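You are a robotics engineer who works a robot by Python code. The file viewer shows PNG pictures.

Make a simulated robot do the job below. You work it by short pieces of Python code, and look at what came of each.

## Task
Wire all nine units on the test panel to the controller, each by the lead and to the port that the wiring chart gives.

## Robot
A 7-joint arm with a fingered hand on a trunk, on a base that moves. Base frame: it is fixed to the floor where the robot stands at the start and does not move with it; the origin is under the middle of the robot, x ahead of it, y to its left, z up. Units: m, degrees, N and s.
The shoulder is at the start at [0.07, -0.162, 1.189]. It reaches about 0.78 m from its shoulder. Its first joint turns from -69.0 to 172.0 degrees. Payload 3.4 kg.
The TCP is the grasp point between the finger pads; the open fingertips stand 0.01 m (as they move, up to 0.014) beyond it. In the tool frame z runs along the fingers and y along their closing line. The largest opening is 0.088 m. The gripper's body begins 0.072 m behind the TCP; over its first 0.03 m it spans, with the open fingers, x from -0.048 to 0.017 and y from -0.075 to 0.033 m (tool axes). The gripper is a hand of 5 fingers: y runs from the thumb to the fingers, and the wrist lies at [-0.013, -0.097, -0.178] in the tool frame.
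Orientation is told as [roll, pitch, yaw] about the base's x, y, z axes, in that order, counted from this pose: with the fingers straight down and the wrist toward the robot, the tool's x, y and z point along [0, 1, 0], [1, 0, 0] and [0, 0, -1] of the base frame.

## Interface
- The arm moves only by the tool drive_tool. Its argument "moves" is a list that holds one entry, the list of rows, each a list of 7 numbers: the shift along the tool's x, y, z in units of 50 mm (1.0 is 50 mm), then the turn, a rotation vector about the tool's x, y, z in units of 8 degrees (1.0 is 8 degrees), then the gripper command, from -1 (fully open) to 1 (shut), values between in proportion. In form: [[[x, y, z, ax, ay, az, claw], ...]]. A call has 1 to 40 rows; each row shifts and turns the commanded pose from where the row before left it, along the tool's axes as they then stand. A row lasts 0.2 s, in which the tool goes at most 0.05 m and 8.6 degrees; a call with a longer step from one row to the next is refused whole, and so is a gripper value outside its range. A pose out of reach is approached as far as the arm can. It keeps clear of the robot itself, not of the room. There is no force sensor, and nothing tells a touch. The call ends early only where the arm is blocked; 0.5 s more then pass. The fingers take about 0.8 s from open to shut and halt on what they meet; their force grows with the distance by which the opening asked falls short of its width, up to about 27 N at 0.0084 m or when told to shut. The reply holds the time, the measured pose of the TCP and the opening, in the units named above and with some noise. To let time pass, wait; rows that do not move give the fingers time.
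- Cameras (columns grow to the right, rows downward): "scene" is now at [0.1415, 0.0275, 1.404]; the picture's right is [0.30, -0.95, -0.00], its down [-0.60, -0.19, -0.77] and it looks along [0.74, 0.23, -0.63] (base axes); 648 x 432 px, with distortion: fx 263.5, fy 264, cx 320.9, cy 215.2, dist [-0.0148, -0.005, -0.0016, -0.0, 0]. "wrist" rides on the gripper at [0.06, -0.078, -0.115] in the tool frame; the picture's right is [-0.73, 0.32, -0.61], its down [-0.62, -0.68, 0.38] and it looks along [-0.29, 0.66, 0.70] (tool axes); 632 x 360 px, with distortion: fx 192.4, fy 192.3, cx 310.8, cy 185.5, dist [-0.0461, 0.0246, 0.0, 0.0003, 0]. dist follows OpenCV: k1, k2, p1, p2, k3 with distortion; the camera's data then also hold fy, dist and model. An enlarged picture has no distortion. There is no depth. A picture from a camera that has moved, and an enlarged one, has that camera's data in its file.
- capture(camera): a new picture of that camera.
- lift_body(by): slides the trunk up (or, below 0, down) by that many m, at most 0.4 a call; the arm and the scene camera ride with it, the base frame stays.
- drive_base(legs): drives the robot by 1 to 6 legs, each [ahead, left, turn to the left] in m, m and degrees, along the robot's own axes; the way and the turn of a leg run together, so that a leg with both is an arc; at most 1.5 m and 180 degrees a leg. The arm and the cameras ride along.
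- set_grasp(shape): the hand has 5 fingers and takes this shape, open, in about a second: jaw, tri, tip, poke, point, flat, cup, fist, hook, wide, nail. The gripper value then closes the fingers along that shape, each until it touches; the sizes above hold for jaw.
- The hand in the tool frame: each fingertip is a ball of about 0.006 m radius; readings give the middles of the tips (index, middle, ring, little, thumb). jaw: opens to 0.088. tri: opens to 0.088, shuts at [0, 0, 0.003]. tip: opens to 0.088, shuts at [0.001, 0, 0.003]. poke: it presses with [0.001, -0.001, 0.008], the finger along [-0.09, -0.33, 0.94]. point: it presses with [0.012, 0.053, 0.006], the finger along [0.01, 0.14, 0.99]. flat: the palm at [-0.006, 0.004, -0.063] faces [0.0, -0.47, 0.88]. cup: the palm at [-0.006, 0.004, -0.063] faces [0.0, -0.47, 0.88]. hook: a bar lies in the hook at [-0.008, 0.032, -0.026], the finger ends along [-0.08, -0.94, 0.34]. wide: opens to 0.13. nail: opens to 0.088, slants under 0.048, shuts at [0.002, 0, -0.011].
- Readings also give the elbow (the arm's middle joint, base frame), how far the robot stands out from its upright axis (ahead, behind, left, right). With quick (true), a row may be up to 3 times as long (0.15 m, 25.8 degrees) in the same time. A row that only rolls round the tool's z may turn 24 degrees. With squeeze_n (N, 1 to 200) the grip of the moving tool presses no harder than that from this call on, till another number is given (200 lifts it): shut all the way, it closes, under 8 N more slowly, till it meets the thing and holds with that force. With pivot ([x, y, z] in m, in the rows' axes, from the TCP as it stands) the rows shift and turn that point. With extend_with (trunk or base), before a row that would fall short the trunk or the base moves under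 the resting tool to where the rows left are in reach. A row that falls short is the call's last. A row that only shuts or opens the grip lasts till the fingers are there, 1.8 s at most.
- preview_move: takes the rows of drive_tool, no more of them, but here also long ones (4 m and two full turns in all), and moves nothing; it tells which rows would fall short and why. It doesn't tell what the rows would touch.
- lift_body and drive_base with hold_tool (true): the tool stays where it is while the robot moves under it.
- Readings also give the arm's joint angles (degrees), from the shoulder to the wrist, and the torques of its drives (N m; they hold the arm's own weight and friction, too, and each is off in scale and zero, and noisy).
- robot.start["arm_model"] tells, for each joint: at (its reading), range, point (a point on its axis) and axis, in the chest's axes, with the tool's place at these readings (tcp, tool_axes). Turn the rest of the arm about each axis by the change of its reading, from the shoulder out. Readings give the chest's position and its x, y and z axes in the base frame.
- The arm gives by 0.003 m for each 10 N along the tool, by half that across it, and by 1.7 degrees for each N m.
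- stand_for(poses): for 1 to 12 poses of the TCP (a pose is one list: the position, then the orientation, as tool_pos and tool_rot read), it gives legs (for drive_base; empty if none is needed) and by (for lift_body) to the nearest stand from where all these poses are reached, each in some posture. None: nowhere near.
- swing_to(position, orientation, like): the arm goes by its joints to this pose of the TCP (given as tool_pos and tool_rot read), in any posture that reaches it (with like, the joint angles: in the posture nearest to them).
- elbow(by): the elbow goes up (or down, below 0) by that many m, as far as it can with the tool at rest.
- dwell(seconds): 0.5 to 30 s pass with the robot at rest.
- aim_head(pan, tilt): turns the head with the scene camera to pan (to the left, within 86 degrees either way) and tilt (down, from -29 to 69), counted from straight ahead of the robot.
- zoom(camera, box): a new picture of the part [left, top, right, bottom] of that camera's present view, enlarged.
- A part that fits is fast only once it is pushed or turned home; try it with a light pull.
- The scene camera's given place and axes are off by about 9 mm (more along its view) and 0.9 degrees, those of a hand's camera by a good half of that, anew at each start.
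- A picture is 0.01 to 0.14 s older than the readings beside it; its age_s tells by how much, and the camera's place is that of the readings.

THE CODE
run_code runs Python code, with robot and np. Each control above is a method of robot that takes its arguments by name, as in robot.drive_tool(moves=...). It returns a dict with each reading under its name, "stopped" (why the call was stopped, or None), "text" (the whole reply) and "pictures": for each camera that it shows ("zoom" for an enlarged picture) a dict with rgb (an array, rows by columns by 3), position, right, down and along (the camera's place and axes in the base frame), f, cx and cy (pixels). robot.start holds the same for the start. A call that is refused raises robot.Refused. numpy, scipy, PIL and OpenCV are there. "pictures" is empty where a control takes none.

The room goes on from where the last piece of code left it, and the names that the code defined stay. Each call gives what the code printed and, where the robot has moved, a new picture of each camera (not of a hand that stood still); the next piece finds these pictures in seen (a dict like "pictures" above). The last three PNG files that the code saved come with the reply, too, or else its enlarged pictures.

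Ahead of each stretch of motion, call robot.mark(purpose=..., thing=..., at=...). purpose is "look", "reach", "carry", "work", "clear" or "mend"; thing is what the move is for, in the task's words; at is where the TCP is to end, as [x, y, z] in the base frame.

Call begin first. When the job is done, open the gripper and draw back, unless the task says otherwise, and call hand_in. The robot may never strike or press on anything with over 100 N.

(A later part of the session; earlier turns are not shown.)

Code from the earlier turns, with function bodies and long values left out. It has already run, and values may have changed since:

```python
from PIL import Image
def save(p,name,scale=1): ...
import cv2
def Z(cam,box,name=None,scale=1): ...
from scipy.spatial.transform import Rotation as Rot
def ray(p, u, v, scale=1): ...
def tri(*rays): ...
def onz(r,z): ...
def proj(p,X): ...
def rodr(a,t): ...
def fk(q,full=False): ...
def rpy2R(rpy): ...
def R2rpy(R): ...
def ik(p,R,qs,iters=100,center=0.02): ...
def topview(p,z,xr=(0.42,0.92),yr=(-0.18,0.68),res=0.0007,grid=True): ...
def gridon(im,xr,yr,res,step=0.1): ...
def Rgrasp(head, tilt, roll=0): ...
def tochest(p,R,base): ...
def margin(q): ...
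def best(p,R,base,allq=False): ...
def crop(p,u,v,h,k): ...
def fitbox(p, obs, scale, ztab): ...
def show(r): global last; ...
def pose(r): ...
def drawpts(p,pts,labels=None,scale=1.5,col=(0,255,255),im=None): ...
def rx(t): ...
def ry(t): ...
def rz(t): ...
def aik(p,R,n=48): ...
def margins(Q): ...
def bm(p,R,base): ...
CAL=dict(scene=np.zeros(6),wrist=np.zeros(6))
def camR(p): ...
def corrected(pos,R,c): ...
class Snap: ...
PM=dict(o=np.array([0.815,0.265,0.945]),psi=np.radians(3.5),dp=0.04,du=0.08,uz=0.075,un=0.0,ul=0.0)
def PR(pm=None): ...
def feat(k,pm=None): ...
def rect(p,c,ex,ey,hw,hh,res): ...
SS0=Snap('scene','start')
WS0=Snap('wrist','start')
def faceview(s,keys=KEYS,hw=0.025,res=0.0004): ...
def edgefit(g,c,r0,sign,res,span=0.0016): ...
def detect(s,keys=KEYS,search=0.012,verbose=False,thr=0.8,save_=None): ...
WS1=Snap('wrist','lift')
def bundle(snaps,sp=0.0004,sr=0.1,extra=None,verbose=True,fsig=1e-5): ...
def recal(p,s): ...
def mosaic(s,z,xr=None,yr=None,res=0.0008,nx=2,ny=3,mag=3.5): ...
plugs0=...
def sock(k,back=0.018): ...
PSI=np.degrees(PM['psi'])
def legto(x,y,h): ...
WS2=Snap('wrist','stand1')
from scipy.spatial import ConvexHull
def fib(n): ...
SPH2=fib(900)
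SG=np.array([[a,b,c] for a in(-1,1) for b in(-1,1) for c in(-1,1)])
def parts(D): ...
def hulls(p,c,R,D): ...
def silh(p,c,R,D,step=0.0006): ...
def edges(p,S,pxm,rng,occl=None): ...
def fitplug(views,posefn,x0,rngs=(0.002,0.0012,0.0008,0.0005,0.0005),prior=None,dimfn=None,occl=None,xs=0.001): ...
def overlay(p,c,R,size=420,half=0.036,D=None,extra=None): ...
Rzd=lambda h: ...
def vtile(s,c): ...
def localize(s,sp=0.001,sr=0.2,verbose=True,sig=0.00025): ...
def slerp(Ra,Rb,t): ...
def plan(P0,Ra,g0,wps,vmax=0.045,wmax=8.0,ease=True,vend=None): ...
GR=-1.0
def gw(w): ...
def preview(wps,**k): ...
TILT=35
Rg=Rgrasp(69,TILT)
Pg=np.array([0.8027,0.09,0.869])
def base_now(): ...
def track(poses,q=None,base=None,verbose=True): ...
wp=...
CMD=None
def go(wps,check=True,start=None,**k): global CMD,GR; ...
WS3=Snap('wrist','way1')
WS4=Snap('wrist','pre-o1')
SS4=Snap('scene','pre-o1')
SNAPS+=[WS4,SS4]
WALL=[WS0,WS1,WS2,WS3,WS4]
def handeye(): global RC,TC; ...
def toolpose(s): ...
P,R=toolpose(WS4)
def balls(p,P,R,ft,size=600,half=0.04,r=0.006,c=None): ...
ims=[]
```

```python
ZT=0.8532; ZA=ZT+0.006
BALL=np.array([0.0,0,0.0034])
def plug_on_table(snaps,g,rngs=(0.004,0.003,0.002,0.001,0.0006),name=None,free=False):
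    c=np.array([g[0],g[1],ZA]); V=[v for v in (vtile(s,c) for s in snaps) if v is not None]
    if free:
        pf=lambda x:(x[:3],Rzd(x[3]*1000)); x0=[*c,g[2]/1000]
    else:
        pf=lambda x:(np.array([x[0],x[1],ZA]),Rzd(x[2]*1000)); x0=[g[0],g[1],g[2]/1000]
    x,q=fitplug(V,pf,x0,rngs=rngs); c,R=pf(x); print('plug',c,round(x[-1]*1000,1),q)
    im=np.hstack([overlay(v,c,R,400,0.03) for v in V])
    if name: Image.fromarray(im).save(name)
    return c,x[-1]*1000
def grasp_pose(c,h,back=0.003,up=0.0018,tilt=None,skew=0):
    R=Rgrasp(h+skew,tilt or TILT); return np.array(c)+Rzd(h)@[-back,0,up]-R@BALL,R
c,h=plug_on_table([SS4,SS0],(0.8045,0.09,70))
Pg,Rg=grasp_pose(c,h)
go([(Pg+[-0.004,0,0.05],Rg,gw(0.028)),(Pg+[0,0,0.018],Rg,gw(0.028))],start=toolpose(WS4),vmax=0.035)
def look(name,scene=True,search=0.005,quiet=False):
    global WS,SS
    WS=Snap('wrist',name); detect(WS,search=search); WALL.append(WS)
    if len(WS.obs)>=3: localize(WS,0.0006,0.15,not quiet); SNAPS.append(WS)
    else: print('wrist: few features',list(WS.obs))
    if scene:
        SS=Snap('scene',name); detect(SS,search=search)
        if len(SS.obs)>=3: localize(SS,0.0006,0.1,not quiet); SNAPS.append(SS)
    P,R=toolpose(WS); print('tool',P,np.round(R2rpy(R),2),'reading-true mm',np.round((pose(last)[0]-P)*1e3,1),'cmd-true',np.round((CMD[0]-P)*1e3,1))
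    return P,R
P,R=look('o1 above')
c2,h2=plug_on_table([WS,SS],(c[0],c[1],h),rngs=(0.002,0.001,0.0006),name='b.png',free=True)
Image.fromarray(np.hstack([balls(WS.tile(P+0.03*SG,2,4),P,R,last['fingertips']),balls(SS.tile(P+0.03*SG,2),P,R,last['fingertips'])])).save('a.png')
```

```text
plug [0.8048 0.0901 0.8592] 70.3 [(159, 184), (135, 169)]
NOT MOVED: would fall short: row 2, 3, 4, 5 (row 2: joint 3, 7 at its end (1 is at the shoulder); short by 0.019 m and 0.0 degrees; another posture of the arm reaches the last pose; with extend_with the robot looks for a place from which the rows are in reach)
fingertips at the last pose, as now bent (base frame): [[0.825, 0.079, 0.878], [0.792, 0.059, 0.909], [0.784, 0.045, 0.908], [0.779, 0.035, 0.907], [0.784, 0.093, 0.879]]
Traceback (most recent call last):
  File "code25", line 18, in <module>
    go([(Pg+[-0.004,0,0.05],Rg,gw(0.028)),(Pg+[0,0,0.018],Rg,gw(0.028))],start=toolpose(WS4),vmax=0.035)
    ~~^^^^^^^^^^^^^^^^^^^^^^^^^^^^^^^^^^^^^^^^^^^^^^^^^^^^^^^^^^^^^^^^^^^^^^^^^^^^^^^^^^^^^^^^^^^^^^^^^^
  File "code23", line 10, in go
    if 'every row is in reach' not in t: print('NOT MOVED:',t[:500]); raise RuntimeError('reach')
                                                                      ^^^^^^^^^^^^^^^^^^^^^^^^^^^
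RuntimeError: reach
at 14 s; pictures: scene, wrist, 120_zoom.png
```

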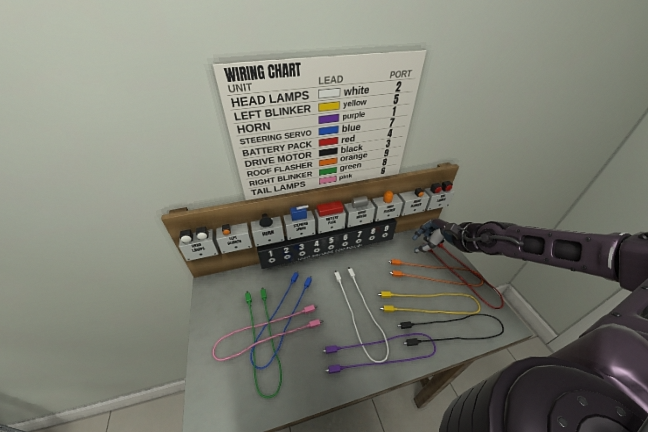

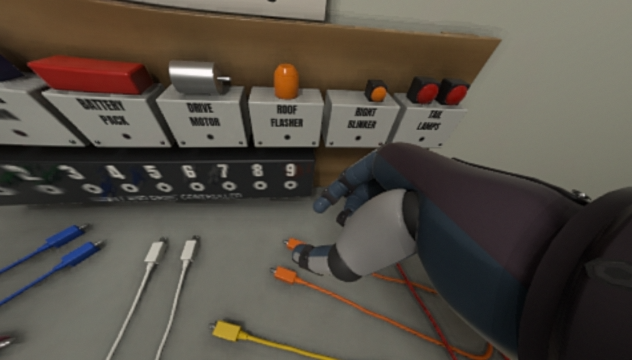

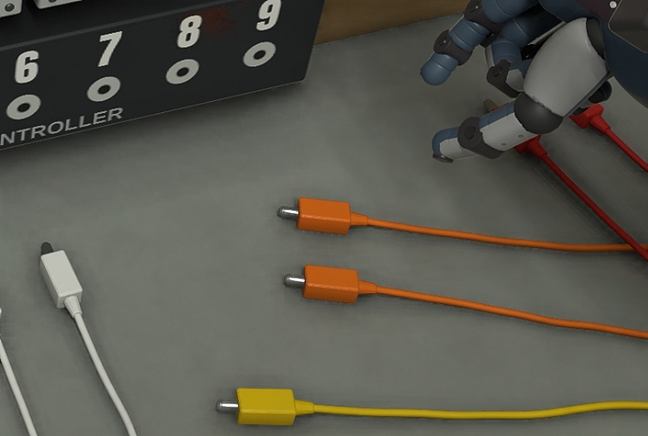

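```python
def manifold(p,R,base=None,n=36,mn=0):
    base=base or base_now(); Q,EL=aik(*tochest(p,R,base),n=n); m=margins(Q)
    for i in np.lexsort((EL[:,2],Q[:,5]>0)):
        if m[i]>mn: print('  ',round(m[i]),np.round(Q[i]),'elbow',np.round(Rzd(base[2])@EL[i]+[base[0],base[1],base[3]],2))
print('now'); manifold(*pose(last))
print('grasp'); manifold(Pg,Rg)
print('p9'); manifold(sock('p9'),Rgrasp(PSI,35))
print('p5'); manifold(sock('p5'),Rgrasp(PSI,35))
```

```text
0.59 0.11 1.37]
   7 [-59. 127. -38.  94. 109.  52.  73.] elbow [0.59 0.11 1.37]
   3 [137.  64. 144.  94. 101.  37.  67.] elbow [0.54 0.06 1.37]
   23 [-43. 116. -36.  94. 101.  37.  67.] elbow [0.54 0.06 1.37]
   3 [129.  58. 144.  94. 105.  45.  70.] elbow [0.57 0.08 1.37]
   15 [-51. 122. -36.  94. 105.  45.  70.] elbow [0.57 0.08 1.37]
grasp
   15 [ 15.  24.  59.  61.  45. -66. -21.] elbow [0.48 0.18 1.04]
   19 [ 10.  26.  52.  61.  51. -62. -17.] elbow [0.47 0.17 1.04]
   11 [ 19.  21.  66.  61.  38. -70. -25.] elbow [0.49 0.2  1.04]
   23 [  6.  29.  45.  61.  58. -58. -13.] elbow [0.46 0.15 1.04]
   8 [ 24.  20.  73.  61.  31. -73. -30.] elbow [0.51 0.21 1.05]
   28 [  3.  33.  38.  61.  64. -53. -10.] elbow [0.45 0.13 1.05]
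   6 [ 28.  19.  80.  61.  24. -75. -35.] elbow [0.53 0.22 1.05]
   33 [ -0.  37.  31.  61.  71. -48.  -7.] elbow [0.44 0.12 1.06]
   4 [ 33.  18.  88.  61.  17. -77. -40.] elbow [0.54 0.23 1.06]
   39 [ -3.  41.  24.  61.  78. -42.  -5.] elbow [0.44 0.1  1.07]
   3 [ 38.  18.  95.  61.  10. -78. -46.] elbow [0.56 0.24 1.07]
   44 [ -5.  45.  16.  61.  85. -37.  -4.] elbow [0.44 0.09 1.09]
   2 [ 43.  19. 102.  61.   2. -79. -51.] elbow [0.57 0.24 1.09]
   49 [ -7.  50.   8.  61.  94. -32.  -4.] elbow [0.44 0.07 1.1 ]
   2 [ 48.  20. 110.  61.  -5. -79. -57.] elbow [0.59 0.24 1.1 ]
   55 [ -7.  54.   0.  61. 104. -26.  -5.] elbow [0.44 0.06 1.12]
   3 [ 52.  22. 117.  61. -12. -78. -62.] elbow [0.6  0.23 1.12]
   48 [ -7.  59.  -9.  61. 116. -21. -10.] elbow [0.45 0.05 1.13]
   5 [ 57.  25. 124.  61. -20. -76. -67.] elbow [0.61 0.23 1.14]
   30 [ -4.  64. -20.  61. 134. -17. -20.] elbow [0.46 0.04 1.15]
   7 [ 61.  27. 131.  61. -27. -74. -73.] elbow [0.61 0.22 1.15]
   5 [  1.  68. -34.  61. 159. -14. -37.] elbow [0.47 0.04 1.17]
   9 [ 65.  31. 138.  61. -34. -72. -78.] elbow [0.62 0.21 1.17]
   2 [ 68.  34. 145.  61. -40. -68. -82.] elbow [0.62 0.19 1.19]
   22 [  23.   73.  -73.   61. -142.  -15.  -81.] elbow [0.5  0.04 1.2 ]
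   42 [  40.   74.  -97.   61. -122.  -19.  -93.] elbow [0.52 0.05 1.21]
   26 [  55.   72. -121.   61. -108.  -24.  -99.] elbow [0.53 0.06 1.22]
   7 [  66.   69. -140.   61.  -97.  -30. -102.] elbow [0.55 0.07 1.23]
   13 [  15.   24.   59.   61. -135.   66.  159.] elbow [0.48 0.18 1.04]
   9 [  10.   26.   52.   61. -129.   62.  163.] elbow [0.47 0.17 1.04]
   11 [  19.   21.   66.   61. -142.   70.  155.] elbow [0.49 0.2  1.04]
   5 [   6.   29.   45.   61. -122.   58.  167.] elbow [0.46 0.15 1.04]
   8 [  24.   20.   73.   61. -149.   73.  150.] elbow [0.51 0.21 1.05]
   2 [   3.   33.   38.   61. -116.   53.  170.] elbow [0.45 0.13 1.05]
   6 [  28.   19.   80.   61. -156.   75.  145.] elbow [0.53 0.22 1.05]
   1 [  33.   18.   88.   61. -163.   77.  140.] elbow [0.54 0.23 1.06]
   2 [ -7.  59.  -9.  61. -64.  21. 170.] elbow [0.45 0.05 1.13]
   4 [ 57.  25. 124.  61. 160.  76. 113.] elbow [0.61 0.23 1.14]
   12 [ -4.  64. -20.  61. -46.  17. 160.] elbow [0.46 0.04 1.15]
   7 [ 61.  27. 131.  61. 153.  74. 107.] elbow [0.61 0.22 1.15]
   29 [  1.  68. -34.  61. -21.  14. 143.] elbow [0.47 0.04 1.17]
   9 [ 65.  31. 138.  61. 146.  72. 102.] elbow [0.62 0.21 1.17]
   52 [ 10.  71. -51.  61.  10.  13. 120.] elbow [0.49 0.04 1.18]
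   2 [ 68.  34. 145.  61. 140.  68.  98.] elbow [0.62 0.19 1.19]
   59 [ 23.  73. -73.  61.  38.  15.  99.] elbow [0.5  0.04 1.2 ]
   50 [ 40.  74. -97.  61.  58.  19.  87.] elbow [0.52 0.05 1.21]
   26 [  55.   72. -121.   61.   72.   24.   81.] elbow [0.53 0.06 1.22]
   7 [  66.   69. -140.   61.   83.   30.   78.] elbow [0.55 0.07 1.23]
p9
   19 [ 17.  15.  29.  78. -27. -62.  92.] elbow [0.49 0.24 1.02]
   23 [ 20.  10.  37.  78. -31. -58.  85.] elbow [0.49 0.27 1.02]
   16 [ 14.  20.  22.  78. -23. -65.  99.] elbow [0.48 0.22 1.03]
   26 [ 24.   6.  44.  78. -35. -55.  79.] elbow [0.5  0.3  1.03]
   14 [ 12.  26.  15.  78. -19. -67. 106.] elbow [0.48 0.19 1.04]
   25 [ 28.   2.  52.  78. -38. -51.  72.] elbow [0.51 0.32 1.04]
   12 [ 11.  31.   7.  78. -14. -69. 113.] elbow [0.48 0.17 1.05]
   22 [ 33.  -1.  60.  78. -41. -46.  65.] elbow [0.53 0.34 1.05]
   11 [ 11.  37.  -1.  78.  -9. -70. 120.] elbow [0.49 0.14 1.06]
   19 [ 39.  -4.  69.  78. -43. -42.  58.] elbow [0.54 0.36 1.06]
   10 [ 12.  43. -10.  78.  -4. -71. 127.] elbow [0.49 0.12 1.08]
   17 [ 44.  -6.  77.  78. -45. -37.  50.] elbow [0.56 0.37 1.08]
   10 [ 14.  49. -19.  78.   1. -71. 134.] elbow [0.5  0.11 1.1 ]
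   17 [ 50.  -6.  86.  78. -45. -32.  42.] elbow [0.57 0.38 1.1 ]
   10 [ 17.  54. -30.  78.   6. -71. 142.] elbow [0.51 0.1  1.12]
   17 [ 56.  -6.  95.  78. -44. -28.  32.] elbow [0.59 0.39 1.12]
   11 [ 24.  58. -44.  78.  11. -70. 149.] elbow [0.52 0.09 1.14]
   18 [ 62.  -5. 104.  78. -41. -23.  20.] elbow [0.6  0.39 1.15]
   13 [ 33.  62. -60.  78.  16. -68. 156.] elbow [0.54 0.08 1.17]
   19 [ 67.  -4. 112.  78. -34. -19.   5.] elbow [0.62 0.38 1.17]
   9 [ 45.  64. -79.  78.  21. -66. 163.] elbow [0.55 0.08 1.19]
   22 [ 72.  -1. 121.  78. -22. -16. -15.] elbow [0.63 0.38 1.19]
   2 [ 58.  64. -99.  78.  25. -64. 170.] elbow [0.57 0.09 1.21]
   18 [ 77.   2. 129.  78.  -4. -14. -41.] elbow [0.64 0.36 1.21]
   10 [ 81.   6. 137.  78.  15. -15. -68.] elbow [0.65 0.35 1.23]
   3 [ 85.  11. 144.  78.  29. -17. -91.] elbow [0.66 0.33 1.25]
   11 [ 17.  15.  29.  78. 153.  62. -88.] elbow [0.49 0.24 1.02]
   15 [ 20.  10.  37.  78. 149.  58. -95.] elbow [0.49 0.27 1.02]
   7 [ 14.  20.  22.  78. 157.  65. -81.] elbow [0.48 0.22 1.03]
   19 [  24.    6.   44.   78.  145.   55. -101.] elbow [0.5  0.3  1.03]
   3 [ 12.  26.  15.  78. 161.  67. -74.] elbow [0.48 0.19 1.04]
   22 [  28.    2.   52.   78.  142.   51. -108.] elbow [0.51 0.32 1.04]
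   22 [  33.   -1.   60.   78.  139.   46. -115.] elbow [0.53 0.34 1.05]
   19 [  39.   -4.   69.   78.  137.   42. -122.] elbow [0.54 0.36 1.06]
   17 [  44.   -6.   77.   78.  135.   37. -130.] elbow [0.56 0.37 1.08]
   17 [  50.   -6.   86.   78.  135.   32. -138.] elbow [0.57 0.38 1.1 ]
   17 [  56.   -6.   95.   78.  136.   28. -148.] elbow [0.59 0.39 1.12]
   12 [  62.   -5.  104.   78.  139.   23. -160.] elbow [0.6  0.39 1.15]
   5 [  45.   64.  -79.   78. -159.   66.  -17.] elbow [0.55 0.08 1.19]
   6 [ 72.  -1. 121.  78. 158.  16. 165.] elbow [0.63 0.38 1.19]
   9 [  58.   64.  -99.   78. -155.   64.  -10.] elbow [0.57 0.09 1.21]
   13 [  71.   62. -118.   78. -151.   60.   -4.] elbow [0.58 0.1  1.23]
   12 [  80.   59. -135.   78. -147.   57.    3.] elbow [0.6  0.11 1.25]
   3 [  85.   11.  144.   78. -151.   17.   89.] elbow [0.66 0.33 1.25]
p5
   6 [ 19.   1.  12.  84. -44. -75. 108.] elbow [0.47 0.33 1.02]
   1 [ 18.   7.   4.  84. -38. -80. 113.] elbow [0.48 0.3  1.02]
   11 [ 21.  -5.  20.  84. -50. -70. 103.] elbow [0.47 0.36 1.02]
   12 [ 23. -11.  28.  84. -55. -64.  98.] elbow [0.47 0.38 1.03]
   7 [ 26. -16.  37.  84. -60. -58.  93.] elbow [0.47 0.41 1.04]
   3 [ 31. -20.  46.  84. -64. -52.  89.] elbow [0.48 0.44 1.05]
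   1 [  81.  -22.  132.   84.  107.   -5. -141.] elbow [0.59 0.48 1.23]
   4 [  80.   39. -131.   84.   43.  -76. -168.] elbow [0.64 0.21 1.24]
   6 [  85.  -17.  141.   84.   92.  -12. -133.] elbow [0.61 0.46 1.25]
   5 [  86.   34. -142.   84.   48.  -71. -163.] elbow [0.65 0.23 1.26]
   6 [ 19.   1.  12.  84. 136.  75. -72.] elbow [0.47 0.33 1.02]
   1 [ 18.   7.   4.  84. 142.  80. -67.] elbow [0.48 0.3  1.02]
   11 [ 21.  -5.  20.  84. 130.  70. -77.] elbow [0.47 0.36 1.02]
   12 [ 23. -11.  28.  84. 125.  64. -82.] elbow [0.47 0.38 1.03]
   7 [ 26. -16.  37.  84. 120.  58. -87.] elbow [0.47 0.41 1.04]
   3 [ 31. -20.  46.  84. 116.  52. -91.] elbow [0.48 0.44 1.05]
   0 [  74.   42. -119.   84. -143.   81.    6.] elbow [0.63 0.2  1.22]
   1 [ 81. -22. 132.  84. -73.   5.  39.] elbow [0.59 0.48 1.23]
   5 [  80.   39. -131.   84. -137.   76.   12.] elbow [0.64 0.21 1.24]
   6 [ 85. -17. 141.  84. -88.  12.  47.] elbow [0.61 0.46 1.25]
   5 [  86.   34. -142.   84. -132.   71.   17.] elbow [0.65 0.23 1.26]
at 14 s; pictures: none, as the robot has not moved
```

```python
def bmL(p,R,base):
    Q,EL=aik(*tochest(p,R,base),n=72)
    if not len(Q): return -99,None
    m=margins(Q); m=np.minimum(m,Q[:,3]-22); m[(Q[:,1]<3)|(Q[:,1]>90)|(np.abs(Q[:,2])>75)|(Q[:,5]>0)]=-99; i=np.argmax(m); return m[i],Q[i]
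ZG=ZT+0.011
for cz in (1.30,1.36):
  for bh in (0,20,40):
    for by in (0.34,0.42,0.50,0.58,0.66,0.74):
        base=(0.5-0.062*(by-0.2)-0.256,by,bh,cz)
        s=' '.join('%s%4d'%(n,bmL((x,y,ZG),Rgrasp(h,35),base)[0]) for n,(x,y,h) in plugs0.items())
        s+=' | '+' '.join('%4d'%bmL(sock(k),Rgrasp(PSI,35,8),base)[0] for k in ('p9','p7','p5','p3','p1'))
        s+=' | '+' '.join('%4d'%bmL(sock(k),Rgrasp(PSI,35,30),base)[0] for k in ('u9','u7','u5','u3','u1'))
        print(np.round(base,2),s)
Ppre=Pg+[-0.015,0,0.06]
m,qt=bmL(Ppre,Rg,base_now()); print(m,qt)
qn=np.array(last['joint angles']); b=base_now()
for t in np.linspace(0,1,11):
    p,R=fk(qn+t*(qt-qn)); p=Rzd(b[2])@p+[b[0],b[1],b[3]]; R=Rzd(b[2])@R; print(round(t,1),p,np.round(R2rpy(R)))
```

```text
[0.24 0.34 0.   1.3 ] wh  -8 ye  44 pu  26 bl -99 re  34 bk  36 og  53 gr -99 pk -99 |   12    2   -5  -99  -99 |   29   13   -3  -99  -99
[0.23 0.42 0.   1.3 ] wh   2 ye  53 pu  26 bl -99 re   9 bk  47 og  38 gr -99 pk -99 |   20   10    0   -5  -99 |  -99   20    3   -6  -99
[0.23 0.5  0.   1.3 ] wh  13 ye  54 pu  31 bl -99 re -99 bk  44 og   8 gr -99 pk -99 |   29   20    9    0   -5 |  -99   27   11   -2  -99
[0.22 0.58 0.   1.3 ] wh  23 ye  31 pu  40 bl -12 re -99 bk  31 og -99 gr  -9 pk -99 |  -99   29   19    9    0 |  -99    1   18    2   -6
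[0.22 0.66 0.   1.3 ] wh  32 ye -99 pu  45 bl  -3 re -99 bk -99 og -99 gr   0 pk -99 |  -99    2   28   17    7 |  -99  -99   26   10   -3
[0.21 0.74 0.   1.3 ] wh  23 ye -99 pu  38 bl   9 re -99 bk -99 og -99 gr  12 pk -99 |  -99  -99    8   28   17 |  -99  -99   11   17    1
[ 0.24  0.34 20.    1.3 ] wh  -4 ye  38 pu  20 bl -99 re  37 bk  29 og  58 gr -99 pk -99 |   13    4   -3  -12  -12 |   40   16   -2  -13  -99
[ 0.23  0.42 20.    1.3 ] wh   7 ye  38 pu  21 bl -26 re  25 bk  27 og  46 gr -20 pk -34 |   24   13    2   -6  -13 |   15   28    4   -9  -10
[ 0.23  0.5  20.    1.3 ] wh  16 ye  48 pu  28 bl -20 re -99 bk  26 og  18 gr -14 pk -33 |   33   23   10    2   -6 |  -99   39   14   -3  -11
[ 0.22  0.58 20.    1.3 ] wh  26 ye  32 pu  27 bl -11 re -99 bk  25 og -99 gr  -3 pk -33 |   22   33   21   10    1 |  -99   22   26    3  -10
[ 0.22  0.66 20.    1.3 ] wh  34 ye -99 pu  38 bl   2 re -99 bk -99 og -99 gr   4 pk -27 |  -99   25   31   20   10 |  -99  -99   37   13   -4
[ 0.21  0.74 20.    1.3 ] wh  34 ye -99 pu  30 bl  26 re -99 bk -99 og -99 gr  16 pk  -9 |  -99  -99   27   31   19 |  -99  -99   27   24    2
[ 0.24  0.34 40.    1.3 ] wh   0 ye  30 pu  17 bl -29 re  38 bk  18 og  38 gr -22 pk -31 |   21    8    0   -9  -14 |   22   16   -2  -12  -13
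[ 0.23  0.42 40.    1.3 ] wh   8 ye  29 pu  13 bl -23 re  22 bk  21 og  39 gr -16 pk -27 |   21   19    6    0  -10 |    8   18    7   -3  -15
[ 0.23  0.5  40.    1.3 ] wh  19 ye  26 pu  12 bl -15 re -99 bk  18 og   2 gr -10 pk -24 |   32   21   17    5   -3 |  -99   22   15   -1  -12
[ 0.22  0.58 40.    1.3 ] wh  30 ye  18 pu  21 bl   0 re -99 bk   4 og -99 gr   0 pk -20 |   20   31   21   15    5 |  -99   17   18    6   -4
[ 0.22  0.66 40.    1.3 ] wh  34 ye -99 pu  18 bl  17 re -99 bk -99 og -99 gr   8 pk -15 |  -99   24   30   21   15 |  -99  -99   20   16    0
[ 0.21  0.74 40.    1.3 ] wh  32 ye -99 pu  14 bl  20 re -99 bk -99 og -99 gr  17 pk  -8 |  -99  -99   27   29   21 |  -99  -99   23   17    4
[0.24 0.34 0.   1.36] wh   0 ye  58 pu  40 bl -99 re   7 bk  49 og  37 gr -99 pk -99 |   24   13  -99  -99  -99 |   20   20    4  -99  -99
[0.23 0.42 0.   1.36] wh  12 ye  53 pu  40 bl -99 re -99 bk  54 og  16 gr -99 pk -99 |   24   22   12  -99  -99 |  -99   28   11    2  -99
[0.23 0.5  0.   1.36] wh  23 ye  37 pu  44 bl -99 re -99 bk  41 og -99 gr -99 pk -99 |    3   25   21   11  -99 |  -99   24   19    3  -99
[0.22 0.58 0.   1.36] wh  32 ye   0 pu  53 bl -99 re -99 bk   7 og -99 gr -99 pk -99 |  -99    7   27   20   10 |  -99  -99   27    9    1
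[0.22 0.66 0.   1.36] wh  20 ye -99 pu  47 bl -99 re -99 bk -99 og -99 gr  10 pk -99 |  -99  -99   10   27   19 |  -99  -99   28   18    3
[0.21 0.74 0.   1.36] wh -99 ye -99 pu  31 bl -99 re -99 bk -99 og -99 gr  21 pk -99 |  -99  -99  -99   13   28 |  -99  -99  -99   25    8
[ 0.24  0.34 20.    1.36] wh   5 ye  45 pu  34 bl -99 re  27 bk  34 og  46 gr -99 pk -99 |   25   15    6   -1  -99 |   35   19    1   -6  -99
[ 0.23  0.42 20.    1.36] wh  16 ye  44 pu  36 bl -99 re -99 bk  39 og  27 gr -99 pk -99 |   32   23   14    4   -2 |  -99   30    9   -3  -99
[ 0.23  0.5  20.    1.36] wh  26 ye  40 pu  32 bl  -8 re -99 bk  36 og -99 gr  -4 pk -99 |   28   31   23   12    4 |  -99   39   17    0   -6
[ 0.22  0.58 20.    1.36] wh  33 ye   2 pu  33 bl   0 re -99 bk -99 og -99 gr   3 pk -20 |  -99   30   30   23   12 |  -99    3   28    8   -4
[ 0.22  0.66 20.    1.36] wh  34 ye -99 pu  43 bl  16 re -99 bk -99 og -99 gr  14 pk  -9 |  -99  -99   31   29   20 |  -99  -99   42   16    0
[ 0.21  0.74 20.    1.36] wh   8 ye -99 pu  27 bl  10 re -99 bk -99 og -99 gr  25 pk -99 |  -99  -99    0   33   29 |  -99  -99   13   27    6
[ 0.24  0.34 40.    1.36] wh   7 ye  32 pu  29 bl -14 re  28 bk  23 og  44 gr  -9 pk -99 |   28   18    8    1   -4 |   32   23    1   -4   -4
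[ 0.23  0.42 40.    1.36] wh  20 ye  34 pu  19 bl -12 re -99 bk  24 og  21 gr  -8 pk -22 |   33   27   18    8    0 |  -99   26   11    3   -7
[ 0.23  0.5  40.    1.36] wh  29 ye  31 pu  18 bl  -2 re -99 bk  22 og -99 gr  -1 pk -20 |   31   32   27   17    8 |  -99   30   21    1   -5
[ 0.22  0.58 40.    1.36] wh  36 ye -99 pu  26 bl  10 re -99 bk -99 og -99 gr   7 pk -13 |  -99   33   32   27   15 |  -99  -99   26    9    2
[ 0.22  0.66 40.    1.36] wh  36 ye -99 pu  22 bl  22 re -99 bk -99 og -99 gr  17 pk -10 |  -99  -99   35   32   26 |  -99  -99   30   19    2
[ 0.21  0.74 40.    1.36] wh   2 ye -99 pu   2 bl  23 re -99 bk -99 og -99 gr  27 pk  -2 |  -99  -99   -2   37   32 |  -99  -99    6   25    8
45.07392209651266 [-19.4427  52.5762  20.6554  78.0102  82.0236 -35.9261  14.5469]
0.0 [0.7591 0.0804 0.9908] [ 35.  -0. -21.]
0.1 [0.8196 0.1056 1.0502] [ 56.  10. -36.]
0.2 [0.8709 0.1299 1.0994] [ 77.  28. -44.]
0.3 [0.9104 0.1442 1.13  ] [102.  51. -41.]
0.4 [0.9367 0.1453 1.1346] [161.  71.  -2.]
0.5 [0.9475 0.1365 1.1108] [-116.   59.   61.]
0.6 [0.9398 0.1256 1.0641] [-83.  32.  69.]
0.7 [0.9137 0.1186 1.0082] [-58.   6.  59.]
0.8 [0.8745 0.1153 0.9592] [-28. -11.  37.]
0.9 [0.8306 0.1081 0.9296] [  6. -13.   7.]
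1.0 [0.7881 0.0854 0.9239] [ 35.  -0. -20.]
at 14 s; pictures: none, as the robot has not moved
```

```python
def sweep(p,R,q,steps,base=None):
    base=base or base_now(); Q,EL=aik(*tochest(p,R,base),n=360); Q=Q[:720]; n=360
    Qa,ELa=aik(*tochest(p,R,base),n=360); wrapd=lambda x:(x+180)%360-180
    i=np.abs(wrapd(Qa-q)).sum(1).argmin()%n
    for d in steps:
        j=(i+d)%n; c=[Qa[j+k*n] for k in range(4)]; c=[x for x in c if -23<x[1]<147 and -66<x[0]<170]
        print(d,[np.round(x).tolist() for x in c[:2]],np.round(ELa[j][2]+base[3],3))
qn=np.array(last['joint angles'])
sweep(*pose(last),qn,range(-100,101,10))
```

```text
-100 [[105.0, 40.0, 136.0, 94.0, -59.0, -70.0, -98.0], [105.0, 40.0, 136.0, 94.0, 121.0, 70.0, 82.0]] 1.338
-90 [[112.0, 45.0, 139.0, 94.0, -64.0, -63.0, -102.0], [112.0, 45.0, 139.0, 94.0, 116.0, 63.0, 78.0]] 1.354
-80 [[118.0, 50.0, 141.0, 94.0, -68.0, -56.0, -106.0], [118.0, 50.0, 141.0, 94.0, 112.0, 56.0, 74.0]] 1.365
-70 [[125.0, 56.0, 143.0, 94.0, -73.0, -49.0, -109.0], [125.0, 56.0, 143.0, 94.0, 107.0, 49.0, 71.0]] 1.371
-60 [[132.0, 61.0, 144.0, 94.0, -77.0, -41.0, -112.0], [132.0, 61.0, 144.0, 94.0, 103.0, 41.0, 68.0]] 1.372
-50 [[142.0, 67.0, 143.0, 94.0, -81.0, -34.0, -114.0], [142.0, 67.0, 143.0, 94.0, 99.0, 34.0, 66.0]] 1.368
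-40 [[153.0, 72.0, 140.0, 94.0, -86.0, -26.0, -116.0], [153.0, 72.0, 140.0, 94.0, 94.0, 26.0, 64.0]] 1.359
-30 [[-9.0, 103.0, -50.0, 94.0, -91.0, -18.0, -117.0], [-9.0, 103.0, -50.0, 94.0, 89.0, 18.0, 63.0]] 1.345
-20 [[21.0, 100.0, -72.0, 94.0, -101.0, -10.0, -113.0], [21.0, 100.0, -72.0, 94.0, 79.0, 10.0, 67.0]] 1.327
-10 [[61.0, 100.0, -104.0, 94.0, -143.0, -3.0, -77.0], [61.0, 100.0, -104.0, 94.0, 37.0, 3.0, 103.0]] 1.304
0 [[93.0, 103.0, -128.0, 94.0, 111.0, -7.0, 23.0], [93.0, 103.0, -128.0, 94.0, -69.0, 7.0, -157.0]] 1.279
10 [[112.0, 107.0, -139.0, 94.0, 95.0, -14.0, 33.0], [112.0, 107.0, -139.0, 94.0, -85.0, 14.0, -147.0]] 1.251
20 [[-56.0, 67.0, 37.0, 94.0, 88.0, -22.0, 33.0], [-56.0, 67.0, 37.0, 94.0, -92.0, 22.0, -147.0]] 1.222
30 [[-46.0, 62.0, 36.0, 94.0, 83.0, -30.0, 32.0], [-46.0, 62.0, 36.0, 94.0, -97.0, 30.0, -148.0]] 1.192
40 [[-39.0, 56.0, 36.0, 94.0, 79.0, -38.0, 30.0], [-39.0, 56.0, 36.0, 94.0, -101.0, 38.0, -150.0]] 1.163
50 [[-32.0, 51.0, 38.0, 94.0, 75.0, -45.0, 27.0], [-32.0, 51.0, 38.0, 94.0, -105.0, 45.0, -153.0]] 1.134
60 [[-25.0, 46.0, 41.0, 94.0, 70.0, -53.0, 24.0], [-25.0, 46.0, 41.0, 94.0, -110.0, 53.0, -156.0]] 1.108
70 [[-19.0, 41.0, 44.0, 94.0, 66.0, -60.0, 20.0], [-19.0, 41.0, 44.0, 94.0, -114.0, 60.0, -160.0]] 1.084
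80 [[-13.0, 36.0, 47.0, 94.0, 62.0, -67.0, 17.0], [-13.0, 36.0, 47.0, 94.0, -118.0, 67.0, -163.0]] 1.064
90 [[-7.0, 32.0, 51.0, 94.0, 57.0, -74.0, 12.0], [-7.0, 32.0, 51.0, 94.0, -123.0, 74.0, -168.0]] 1.048
100 [[-0.0, 28.0, 56.0, 94.0, 52.0, -80.0, 8.0], [-0.0, 28.0, 56.0, 94.0, -128.0, 80.0, -172.0]] 1.037
at 14 s; pictures: none, as the robot has not moved
```

```python
HANDPTS=np.array([[0,0.03,0.01],[0,-0.03,0.01],[0.02,0.035,-0.03],[-0.048,0.035,-0.03],[-0.048,0.035,-0.09],[0.02,0.035,-0.09],[0.02,-0.075,-0.09],[-0.048,-0.075,-0.09],[0.09,-0.07,-0.115],[0.09,-0.11,-0.14],[0.06,-0.12,-0.16]])
def swingcheck(qa,qb,base=None):
    b=base or base_now(); Rb=Rzd(b[2]); o=np.array([b[0],b[1],b[3]]); pa=Rb@fk(qa)[0]+o; pb=Rb@fk(qb)[0]+o; dev=0;cn=9;cz=9;ang=0
    for t in np.linspace(0,1,21):
        p,R=fk(qa+t*(qb-qa)); p=Rb@p+o; R=Rb@R; H=p+HANDPTS@R.T
        dev=max(dev,np.linalg.norm(p-(pa+t*(pb-pa)))); cn=min(cn,-((H-PM['o'])@PR()[:,0]).max()); cz=min(cz,H[:,2].min()-ZT)
    return dev,cn,cz
out=[]
Pn=pose(last)[0]
for f in (0,0.15,0.3,0.45,0.6):
    for dx in (0,-0.02):
        p=Pn+f*(Pg+[-0.02,0,0.02]-Pn)+[dx,0,0]; Q,EL=aik(*tochest(p,Rg,base_now()),n=120); m=margins(Q)
        for q in Q[(m>15)&(Q[:,5]<0)&(Q[:,4]>0)&(Q[:,2]>-45)&(Q[:,1]<86)]:
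            out.append((swingcheck(qn,q),f,dx,p,q))
out.sort(key=lambda t:t[0][0])
for o in out[:12]: print(np.round(o[0],3),o[1],o[2],o[3],np.round(o[4]))
```

```text
[0.123 0.011 0.063] 0.45 0 [0.7701 0.0822 0.942 ] [-49.  79.  12.  84. 147.  -6. -17.]
[0.129 0.01  0.047] 0.6 -0.02 [0.7537 0.0831 0.9261] [-49.  76.  11.  85. 147.  -6. -20.]
[0.129 0.006 0.062] 0.45 0 [0.7701 0.0822 0.942 ] [-47.  77.  13.  84. 132.  -8.  -4.]
[0.129 0.007 0.051] 0.6 0 [0.7737 0.0831 0.9261] [-36.  77.   0.  81. 146.  -7. -18.]
[0.135 0.005 0.047] 0.6 -0.02 [0.7537 0.0831 0.9261] [-47.  74.  12.  85. 130.  -7.  -5.]
[0.135 0.001 0.051] 0.6 0 [0.7737 0.0831 0.9261] [-36.  75.   2.  81. 132.  -9.  -6.]
[0.135 0.    0.062] 0.45 0 [0.7701 0.0822 0.942 ] [-46.  75.  13.  84. 121.  -9.   5.]
[ 0.142 -0.005  0.051] 0.6 0 [0.7737 0.0831 0.9261] [-36.  74.   4.  81. 122. -10.   1.]
[ 0.142 -0.     0.047] 0.6 -0.02 [0.7537 0.0831 0.9261] [-46.  72.  13.  85. 119.  -9.   4.]
[ 0.142 -0.006  0.062] 0.45 0 [0.7701 0.0822 0.942 ] [-44.  74.  14.  84. 114. -11.  10.]
[ 0.149 -0.012  0.051] 0.6 0 [0.7737 0.0831 0.9261] [-35.  72.   6.  81. 115. -12.   7.]
[ 0.149 -0.006  0.046] 0.6 -0.02 [0.7537 0.0831 0.9261] [-45.  70.  14.  85. 112. -11.   9.]
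at 14 s; pictures: none, as the robot has not moved
```

```python
def bmF(p,R,base,fam):
    Q,EL=aik(*tochest(p,R,base),n=72)
    if not len(Q): return -99,None
    m=margins(Q); m=np.minimum(m,Q[:,3]-22); m=np.minimum(m,np.abs(Q[:,5])*1.5)
    bad=(Q[:,1]<-5)|(Q[:,1]>88)
    if fam=='H': bad|=(Q[:,5]<0)|(Q[:,4]+Q[:,6]>-40)|(Q[:,2]>0)
    else: bad|=(Q[:,5]>0)|(Q[:,4]+Q[:,6]<-20)|(np.abs(Q[:,2])>100)
    m[bad]=-99; i=np.argmax(m); return m[i],Q[i]
for fam in 'HL':
 print(fam)
 for cz in (1.30,1.36):
  for bh in (0,25):
    for by in (0.30,0.42,0.54,0.66,0.78):
        base=(0.5-0.062*(by-0.2)-0.256,by,bh,cz)
        s=' '.join('%s%4d'%(n,bmF((x,y,ZG),Rgrasp(h,35),base,fam)[0]) for n,(x,y,h) in plugs0.items())
        s+=' | '+' '.join('%4d'%bmF(sock(k),Rgrasp(PSI,35,8),base,fam)[0] for k in ('p9','p7','p5','p3','p1'))
        s+=' | '+' '.join('%4d'%max(bmF(sock(k),Rgrasp(PSI,35,ro),base,fam)[0] for ro in (0,30,55)) for k in ('u9','u7','u5','u3','u1'))
        print(np.round(base,2),s)
```

```text
H
[0.24 0.3  0.   1.3 ] wh   2 ye  18 pu  -5 bl -99 re  10 bk  26 og  24 gr -99 pk -99 |   18   14   10  -99  -99 |   37   42   37   23  -99
[0.23 0.42 0.   1.3 ] wh   8 ye  27 pu  15 bl -99 re   9 bk -99 og   2 gr -99 pk -99 |   23   20   15   12  -99 |   28   36   41   36  -99
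[0.22 0.54 0.   1.3 ] wh  14 ye -99 pu  28 bl   2 re -99 bk -99 og -99 gr   0 pk -99 |   18   25   22   16   13 |  -99   25   42   38   33
[0.22 0.66 0.   1.3 ] wh  13 ye -99 pu -99 bl   8 re -99 bk -99 og -99 gr   8 pk -99 |  -99    2   26   24   19 |  -99  -99   38   43   36
[0.21 0.78 0.   1.3 ] wh   3 ye -99 pu -99 bl  -5 re -99 bk -99 og -99 gr  15 pk -99 |  -99  -99  -99   25   24 |  -99  -99   23   35   40
[ 0.24  0.3  25.    1.3 ] wh   1 ye  -9 pu  -8 bl -99 re   0 bk -99 og  15 gr -99 pk -99 |   15   11    9    8    6 |   41   46   35   29   26
[ 0.23  0.42 25.    1.3 ] wh   5 ye -99 pu -11 bl   0 re   1 bk -99 og -99 gr   2 pk -31 |   17   18   12    8    8 |   24   47   44   33   29
[ 0.22  0.54 25.    1.3 ] wh   8 ye -99 pu -99 bl   3 re -99 bk -99 og -99 gr   2 pk -25 |   26   17   16   13    8 |  -99   38   47   41   32
[ 0.22  0.66 25.    1.3 ] wh   4 ye -99 pu -99 bl   7 re -99 bk -99 og -99 gr   4 pk  -8 |  -99   26   19   16   15 |  -99   17   41   47   36
[ 0.21  0.78 25.    1.3 ] wh   9 ye -99 pu -99 bl  19 re -99 bk -99 og -99 gr   8 pk   3 |  -99  -99   11   22   17 |  -99  -99   27   45   46
[0.24 0.3  0.   1.36] wh   4 ye  21 pu   0 bl -99 re  12 bk  24 og  29 gr -99 pk -99 |   23   19  -99  -99  -99 |   32   45   40   20  -99
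[0.23 0.42 0.   1.36] wh  13 ye   2 pu  17 bl -99 re -99 bk -99 og -99 gr -99 pk -99 |   24   23   19   17  -99 |   11   40   45   39  -99
[0.22 0.54 0.   1.36] wh  14 ye -99 pu  15 bl -99 re -99 bk -99 og -99 gr -99 pk -99 |  -99   19   22   22   18 |  -99   23   37   43   32
[0.22 0.66 0.   1.36] wh  14 ye -99 pu -99 bl -99 re -99 bk -99 og -99 gr  12 pk -99 |  -99  -99   10   23   23 |  -99  -99   28   45   41
[0.21 0.78 0.   1.36] wh -99 ye -99 pu -99 bl -99 re -99 bk -99 og -99 gr  13 pk -99 |  -99  -99  -99  -99   23 |  -99  -99    0   39   46
[ 0.24  0.3  25.    1.36] wh   6 ye   4 pu  -6 bl -99 re   1 bk -14 og  22 gr -99 pk -99 |   18   15   11   11  -99 |   47   46   29   30   19
[ 0.23  0.42 25.    1.36] wh  10 ye -99 pu   0 bl   2 re -99 bk -99 og -99 gr   5 pk -99 |   15   17   17   13   11 |   22   40   44   26   32
[ 0.22  0.54 25.    1.36] wh   9 ye -99 pu -99 bl   8 re -99 bk -99 og -99 gr   5 pk -13 |   17   16   17   18   13 |  -99   27   47   35   27
[ 0.22  0.66 25.    1.36] wh   5 ye -99 pu -99 bl  14 re -99 bk -99 og -99 gr   9 pk  -2 |  -99  -99   18   15   18 |  -99  -99   43   48   30
[ 0.21  0.78 25.    1.36] wh -99 ye -99 pu -99 bl   2 re -99 bk -99 og -99 gr   9 pk -99 |  -99  -99  -99   23   15 |  -99  -99   25   44   46
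L
[0.24 0.3  0.   1.3 ] wh  -7 ye  41 pu  28 bl -99 re  33 bk  32 og  47 gr -99 pk -99 |   11    2   -1  -99  -99 |   34   28   10    7  -99
[0.23 0.42 0.   1.3 ] wh   8 ye  48 pu  26 bl -99 re   9 bk  45 og  38 gr -99 pk -99 |   23   14    6    0  -99 |   28   36   21    7  -99
[0.22 0.54 0.   1.3 ] wh  21 ye  44 pu  35 bl -11 re -99 bk  38 og -99 gr  -8 pk -99 |   18   25   19    9    0 |  -99   26   39   16    6
[0.22 0.66 0.   1.3 ] wh  32 ye -99 pu  44 bl   3 re -99 bk -99 og -99 gr   6 pk -99 |  -99    2   29   20   12 |  -99  -99   36   30   12
[0.21 0.78 0.   1.3 ] wh   3 ye -99 pu  31 bl  -5 re -99 bk -99 og -99 gr  21 pk -99 |  -99  -99  -99   25   23 |  -99  -99   23   32   24
[ 0.24  0.3  25.    1.3 ] wh   0 ye  34 pu  19 bl -99 re  34 bk  27 og  46 gr -99 pk -99 |   16    6   -2   -9   -8 |   38   28    6   -2   -2
[ 0.23  0.42 25.    1.3 ] wh  13 ye  35 pu  21 bl -20 re  26 bk  25 og  46 gr -14 pk -99 |   26   19    9    0   -7 |   39   47   19    2   -2
[ 0.22  0.54 25.    1.3 ] wh  24 ye  33 pu  26 bl  -5 re -99 bk  23 og -99 gr  -2 pk -36 |   36   30   21   14    3 |  -99   38   44   14    0
[ 0.22  0.66 25.    1.3 ] wh  35 ye -99 pu  24 bl  19 re -99 bk -99 og -99 gr  13 pk   0 |  -99   26   34   24   16 |  -99   17   41   30    8
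[ 0.21  0.78 25.    1.3 ] wh  20 ye -99 pu  20 bl  32 re -99 bk -99 og -99 gr  23 pk   1 |  -99  -99   11   40   27 |  -99  -99   38   44   22
[0.24 0.3  0.   1.36] wh   2 ye  47 pu  42 bl -99 re  19 bk  45 og  42 gr -99 pk -99 |   21   13  -99  -99  -99 |   32   34   16    4  -99
[0.23 0.42 0.   1.36] wh  18 ye  47 pu  40 bl -99 re -99 bk  47 og  16 gr -99 pk -99 |   24   23   16    8  -99 |   11   32   27   15  -99
[0.22 0.54 0.   1.36] wh  28 ye  24 pu  47 bl -99 re -99 bk  29 og -99 gr -99 pk -99 |  -99   19   26   19   10 |  -99   28   37   22   13
[0.22 0.66 0.   1.36] wh  20 ye -99 pu  47 bl -99 re -99 bk -99 og -99 gr  17 pk -99 |  -99  -99   10   27   22 |  -99  -99   28   37   17
[0.21 0.78 0.   1.36] wh -99 ye -99 pu  10 bl -99 re -99 bk -99 og -99 gr  27 pk -99 |  -99  -99  -99  -99   23 |  -99  -99    0   35   29
[ 0.24  0.3  25.    1.36] wh   8 ye  40 pu  34 bl -99 re  37 bk  30 og  47 gr -99 pk -99 |   23   18    9    1  -99 |   40   33   13    5  -99
[ 0.23  0.42 25.    1.36] wh  21 ye  40 pu  34 bl  -6 re -99 bk  30 og  27 gr  -4 pk -99 |   33   25   19   12    4 |   30   40   25   10    5
[ 0.22  0.54 25.    1.36] wh  31 ye  25 pu  30 bl   6 re -99 bk  22 og -99 gr   6 pk -99 |   17   36   28   21   15 |  -99   40   47   18    7
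[ 0.22  0.66 25.    1.36] wh  36 ye -99 pu  28 bl  24 re -99 bk -99 og -99 gr  20 pk  -5 |  -99  -99   34   30   24 |  -99  -99   43   35   14
[ 0.21  0.78 25.    1.36] wh -99 ye -99 pu -99 bl   2 re -99 bk -99 og -99 gr  29 pk -99 |  -99  -99  -99   25   33 |  -99  -99   25   35   27
at 14 s; pictures: none, as the robot has not moved
```

```python
out=[]
for x in (0.68,0.71,0.74):
  for z in (0.95,0.99):
    for y in (0.08,0.04):
        p=np.array([x,y,z]); Q,EL=aik(*tochest(p,Rg,base_now()),n=90); m=margins(Q)
        for q in Q[(m>15)&(Q[:,5]<-8)&(Q[:,4]>0)&(np.abs(Q[:,2])<60)&(Q[:,1]<86)]:
            out.append((swingcheck(qn,q),p,q))
out=[o for o in out if o[0][1]>0.025 and o[0][2]>0.05]
out.sort(key=lambda t:(-t[1][0],t[0][0]))
for o in out[:25]: print(np.round(o[0],3),o[1],np.round(o[2]))
```

```text
at 14 s; pictures: none, as the robot has not moved
```

```python
def nearq(p,R,q,base=None):
    Q,EL=aik(*tochest(p,R,base or base_now()),n=360); Q=Q[margins(Q)>0]; return Q[np.abs(Q-q).sum(1).argmin()]
for st in ([0.76,0.08,0.99],[0.72,0.08,0.99],[0.70,0.08,1.0],[0.70,0.12,1.0]):
    qa=nearq(np.array(st),Rg,qn); out=[]
    for x in (0.66,0.70,0.74):
      for z in (0.95,0.99):
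        p=np.array([x,0.085,z]); Q,EL=aik(*tochest(p,Rg,base_now()),n=90); m=margins(Q)
        o=[(swingcheck(qa,q),p,q) for q in Q[(m>10)&(Q[:,5]<-8)&(Q[:,4]>0)&(np.abs(Q[:,2])<60)&(Q[:,1]<86)]]
        if o: out.append(max(o,key=lambda t:t[0][1]))
    print(st,np.round(qa))
    for o in out: print('   ',np.round(o[0],3),o[1],np.round(o[2]))
```

```text
[0.76, 0.08, 0.99] [ 100.  104. -132.   93.  -66.    9. -163.]
    [ 0.267 -0.036  0.05 ] [0.66  0.085 0.95 ] [-54.  43.  42. 105.  82. -31.  19.]
    [ 0.286 -0.047  0.086] [0.66  0.085 0.99 ] [-53.  41.  51. 110.  79. -41.  24.]
    [ 0.219 -0.027  0.055] [0.7   0.085 0.95 ] [-55.  55.  36.  99.  85. -23.  24.]
    [ 0.239 -0.04   0.087] [0.7   0.085 0.99 ] [-56.  52.  45. 104.  81. -33.  29.]
    [ 0.176 -0.018  0.063] [0.74  0.085 0.95 ] [-53.  66.  28.  92.  94. -16.  24.]
    [ 0.204 -0.039  0.094] [0.74  0.085 0.99 ] [-54.  61.  40.  98.  85. -27.  31.]
[0.72, 0.08, 0.99] [  93.  110. -128.  100.  -73.    8. -159.]
    [ 0.273 -0.02   0.056] [0.66  0.085 0.95 ] [-54.  43.  42. 105.  82. -31.  19.]
    [ 0.292 -0.032  0.092] [0.66  0.085 0.99 ] [-53.  41.  51. 110.  79. -41.  24.]
    [ 0.228 -0.013  0.06 ] [0.7   0.085 0.95 ] [-55.  55.  36.  99.  85. -23.  24.]
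    [ 0.247 -0.026  0.093] [0.7   0.085 0.99 ] [-56.  52.  45. 104.  81. -33.  29.]
    [ 0.186 -0.005  0.067] [0.74  0.085 0.95 ] [-53.  66.  28.  92.  94. -16.  24.]
    [ 0.215 -0.026  0.099] [0.74  0.085 0.99 ] [-54.  61.  40.  98.  85. -27.  31.]
[0.7, 0.08, 1.0] [  91.  115. -124.  105.  -79.   10. -154.]
    [ 0.283 -0.015  0.062] [0.66  0.085 0.95 ] [-54.  43.  42. 105.  82. -31.  19.]
    [ 0.303 -0.026  0.099] [0.66  0.085 0.99 ] [-53.  41.  51. 110.  79. -41.  24.]
    [ 0.24  -0.009  0.065] [0.7   0.085 0.95 ] [-55.  55.  36.  99.  85. -23.  24.]
    [ 0.26  -0.021  0.099] [0.7   0.085 0.99 ] [-56.  52.  45. 104.  81. -33.  29.]
    [ 0.198 -0.002  0.071] [0.74  0.085 0.95 ] [-53.  66.  28.  92.  94. -16.  24.]
    [ 0.228 -0.023  0.104] [0.74  0.085 0.99 ] [-54.  61.  40.  98.  85. -27.  31.]
[0.7, 0.12, 1.0] [  98.  115. -129.  112. -121.   14. -113.]
    [ 0.297 -0.007  0.065] [0.66  0.085 0.95 ] [-54.  43.  42. 105.  82. -31.  19.]
    [ 0.32  -0.019  0.102] [0.66  0.085 0.99 ] [-53.  41.  51. 110.  79. -41.  24.]
    [ 0.249 -0.002  0.068] [0.7   0.085 0.95 ] [-55.  55.  36.  99.  85. -23.  24.]
    [ 0.273 -0.016  0.103] [0.7   0.085 0.99 ] [-56.  52.  45. 104.  81. -33.  29.]
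    [0.201 0.002 0.074] [0.74  0.085 0.95 ] [-53.  66.  28.  92.  94. -16.  24.]
    [ 0.237 -0.02   0.108] [0.74  0.085 0.99 ] [-54.  61.  40.  98.  85. -27.  31.]
at 14 s; pictures: none, as the robot has not moved
```

```python
res_=[]
for pm_ in ([0.76,0.08,0.99],[0.74,0.08,0.97],[0.76,0.08,0.96],[0.73,0.06,0.99]):
    Q,EL=aik(*tochest(np.array(pm_),Rg,base_now()),n=120); m=margins(Q)
    for qm in Q[(m>10)&(Q[:,4]+Q[:,6]>0)&(np.abs(Q[:,5])<15)]:
        c1=swingcheck(qn,qm)
        if c1[1]<0.035: continue
        for pe in ([0.77,0.085,0.93],[0.785,0.087,0.915]):
            Q2,_=aik(*tochest(np.array(pe),Rg,base_now()),n=60); m2=margins(Q2)
            for qe in Q2[(m2>15)&(Q2[:,5]<-12)&(Q2[:,4]>0)&(np.abs(Q2[:,2])<40)&(Q2[:,1]<80)]:
                c2=swingcheck(qm,qe); res_.append((min(c1[1],c2[1],c2[2]+0.005),c1,c2,pm_,qm,pe,qe))
res_.sort(key=lambda t:-t[0])
for o in res_[:10]: print(np.round(o[1],3),np.round(o[2],3),o[3],np.round(o[4]),o[5],np.round(o[6]))
```

```text
[0.058 0.082 0.088] [0.042 0.061 0.065] [0.76, 0.08, 0.96] [  2.  96. -58.  89.  77.  15.  68.] [0.77, 0.085, 0.93] [-38.  71.  10.  83. 110. -12.  11.]
[0.046 0.09  0.094] [0.066 0.057 0.067] [0.74, 0.08, 0.97] [ 23.  99. -78.  94.  81.  15.  62.] [0.77, 0.085, 0.93] [-38.  71.  10.  83. 110. -12.  11.]
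[0.058 0.082 0.088] [0.051 0.057 0.065] [0.76, 0.08, 0.96] [  2.  96. -58.  89.  77.  15.  68.] [0.77, 0.085, 0.93] [-36.  68.  12.  83. 102. -16.  16.]
[0.059 0.089 0.113] [0.052 0.055 0.069] [0.76, 0.08, 0.99] [  6. 101. -60.  93.  77.  14.  71.] [0.77, 0.085, 0.93] [-38.  71.  10.  83. 110. -12.  11.]
[0.057 0.08  0.087] [0.054 0.054 0.064] [0.76, 0.08, 0.96] [ 21.  95. -74.  89.  72.  12.  71.] [0.77, 0.085, 0.93] [-38.  71.  10.  83. 110. -12.  11.]
[0.058 0.082 0.088] [0.059 0.052 0.066] [0.76, 0.08, 0.96] [  2.  96. -58.  89.  77.  15.  68.] [0.77, 0.085, 0.93] [-34.  64.  15.  83.  95. -20.  18.]
[0.048 0.09  0.092] [0.073 0.052 0.067] [0.74, 0.08, 0.97] [ 36.  99. -89.  94.  78.  12.  64.] [0.77, 0.085, 0.93] [-38.  71.  10.  83. 110. -12.  11.]
[0.046 0.09  0.094] [0.078 0.052 0.067] [0.74, 0.08, 0.97] [ 23.  99. -78.  94.  81.  15.  62.] [0.77, 0.085, 0.93] [-36.  68.  12.  83. 102. -16.  16.]
[0.059 0.085 0.111] [0.058 0.051 0.069] [0.76, 0.08, 0.99] [ 16. 100. -67.  93.  72.  12.  74.] [0.77, 0.085, 0.93] [-38.  71.  10.  83. 110. -12.  11.]
[0.059 0.089 0.113] [0.061 0.051 0.069] [0.76, 0.08, 0.99] [  6. 101. -60.  93.  77.  14.  71.] [0.77, 0.085, 0.93] [-36.  68.  12.  83. 102. -16.  16.]
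at 14 s; pictures: none, as the robot has not moved
```

```python
robot.mark(purpose='reach',thing='orange lead, far plug',at=list(map(float,Pg)))
o_=[float(v) for v in R2rpy(Rg)]
r=robot.swing_to(position=[0.76,0.08,0.96],orientation=o_,like=[2,96,-58,89,77,15,68]); show(r)
q=np.array(r['joint angles'])
if q[4]>0 and q[6]>0:
    print(swingcheck(q,np.array([-34,64,15,83,95,-20,18.])))
    r=robot.swing_to(position=[0.77,0.085,0.93],orientation=o_,like=[-34,64,15,83,95,-20,18]); show(r)
    CMD=(np.array([0.77,0.085,0.93]),Rg)
print(last['text'])
```

```text
{'t': 18.2, 'tool_pos': [0.7604, 0.0808, 0.9603], 'tool_rot': [35.0, 0.1, -19.9], 'width': 0.0282, 'stopped': None, 'joint angles': [40.5, 95.3, -91.0, 89.9, 71.2, 10.1, 70.3]}
(np.float64(0.09520760103672678), np.float64(0.035090276171364565), np.float64(0.06526859074964253))
{'t': 21.4, 'tool_pos': [0.7698, 0.0852, 0.9299], 'tool_rot': [35.0, -0.1, -19.6], 'width': 0.0282, 'stopped': None, 'joint angles': [-33.9, 62.8, 16.6, 83.6, 93.0, -21.8, 18.4]}
t: 21.4
tool_pos: [0.7698, 0.0852, 0.9299]
tool_rot: [35.0, -0.1, -19.6]
width: 0.0282
shape: tip
fingertips: [[0.0006, 0.0212, 0.0036], [-0.0065, -0.0025, -0.0391], [-0.021, -0.0061, -0.0463], [-0.0297, -0.0069, -0.0523], [0.0003, -0.0212, 0.0034]]
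joint angles: [-33.9, 62.8, 16.6, 83.6, 93.0, -21.8, 18.4]
joint torques: [2.26, 10.82, 4.86, 1.53, 0.04, 0.59, 0.03]
elbow: [0.3987, 0.015, 1.1746]
trunk travel left (down, up): [-0.786, 0.154]
robot x, y, heading: [0.2284, 0.4242, 20.1]
stands out: [0.418, 0.261, 0.261, 0.58]
chest position: [0.2321, 0.4204, 1.3011]
chest axes: [[0.9394, 0.3429, 0.0003], [-0.3429, 0.9394, 0.0027], [0.0007, -0.0026, 1.0]]
head pan, tilt: [-32.0, 42.0]
at 21 s; pictures: scene, wrist
```

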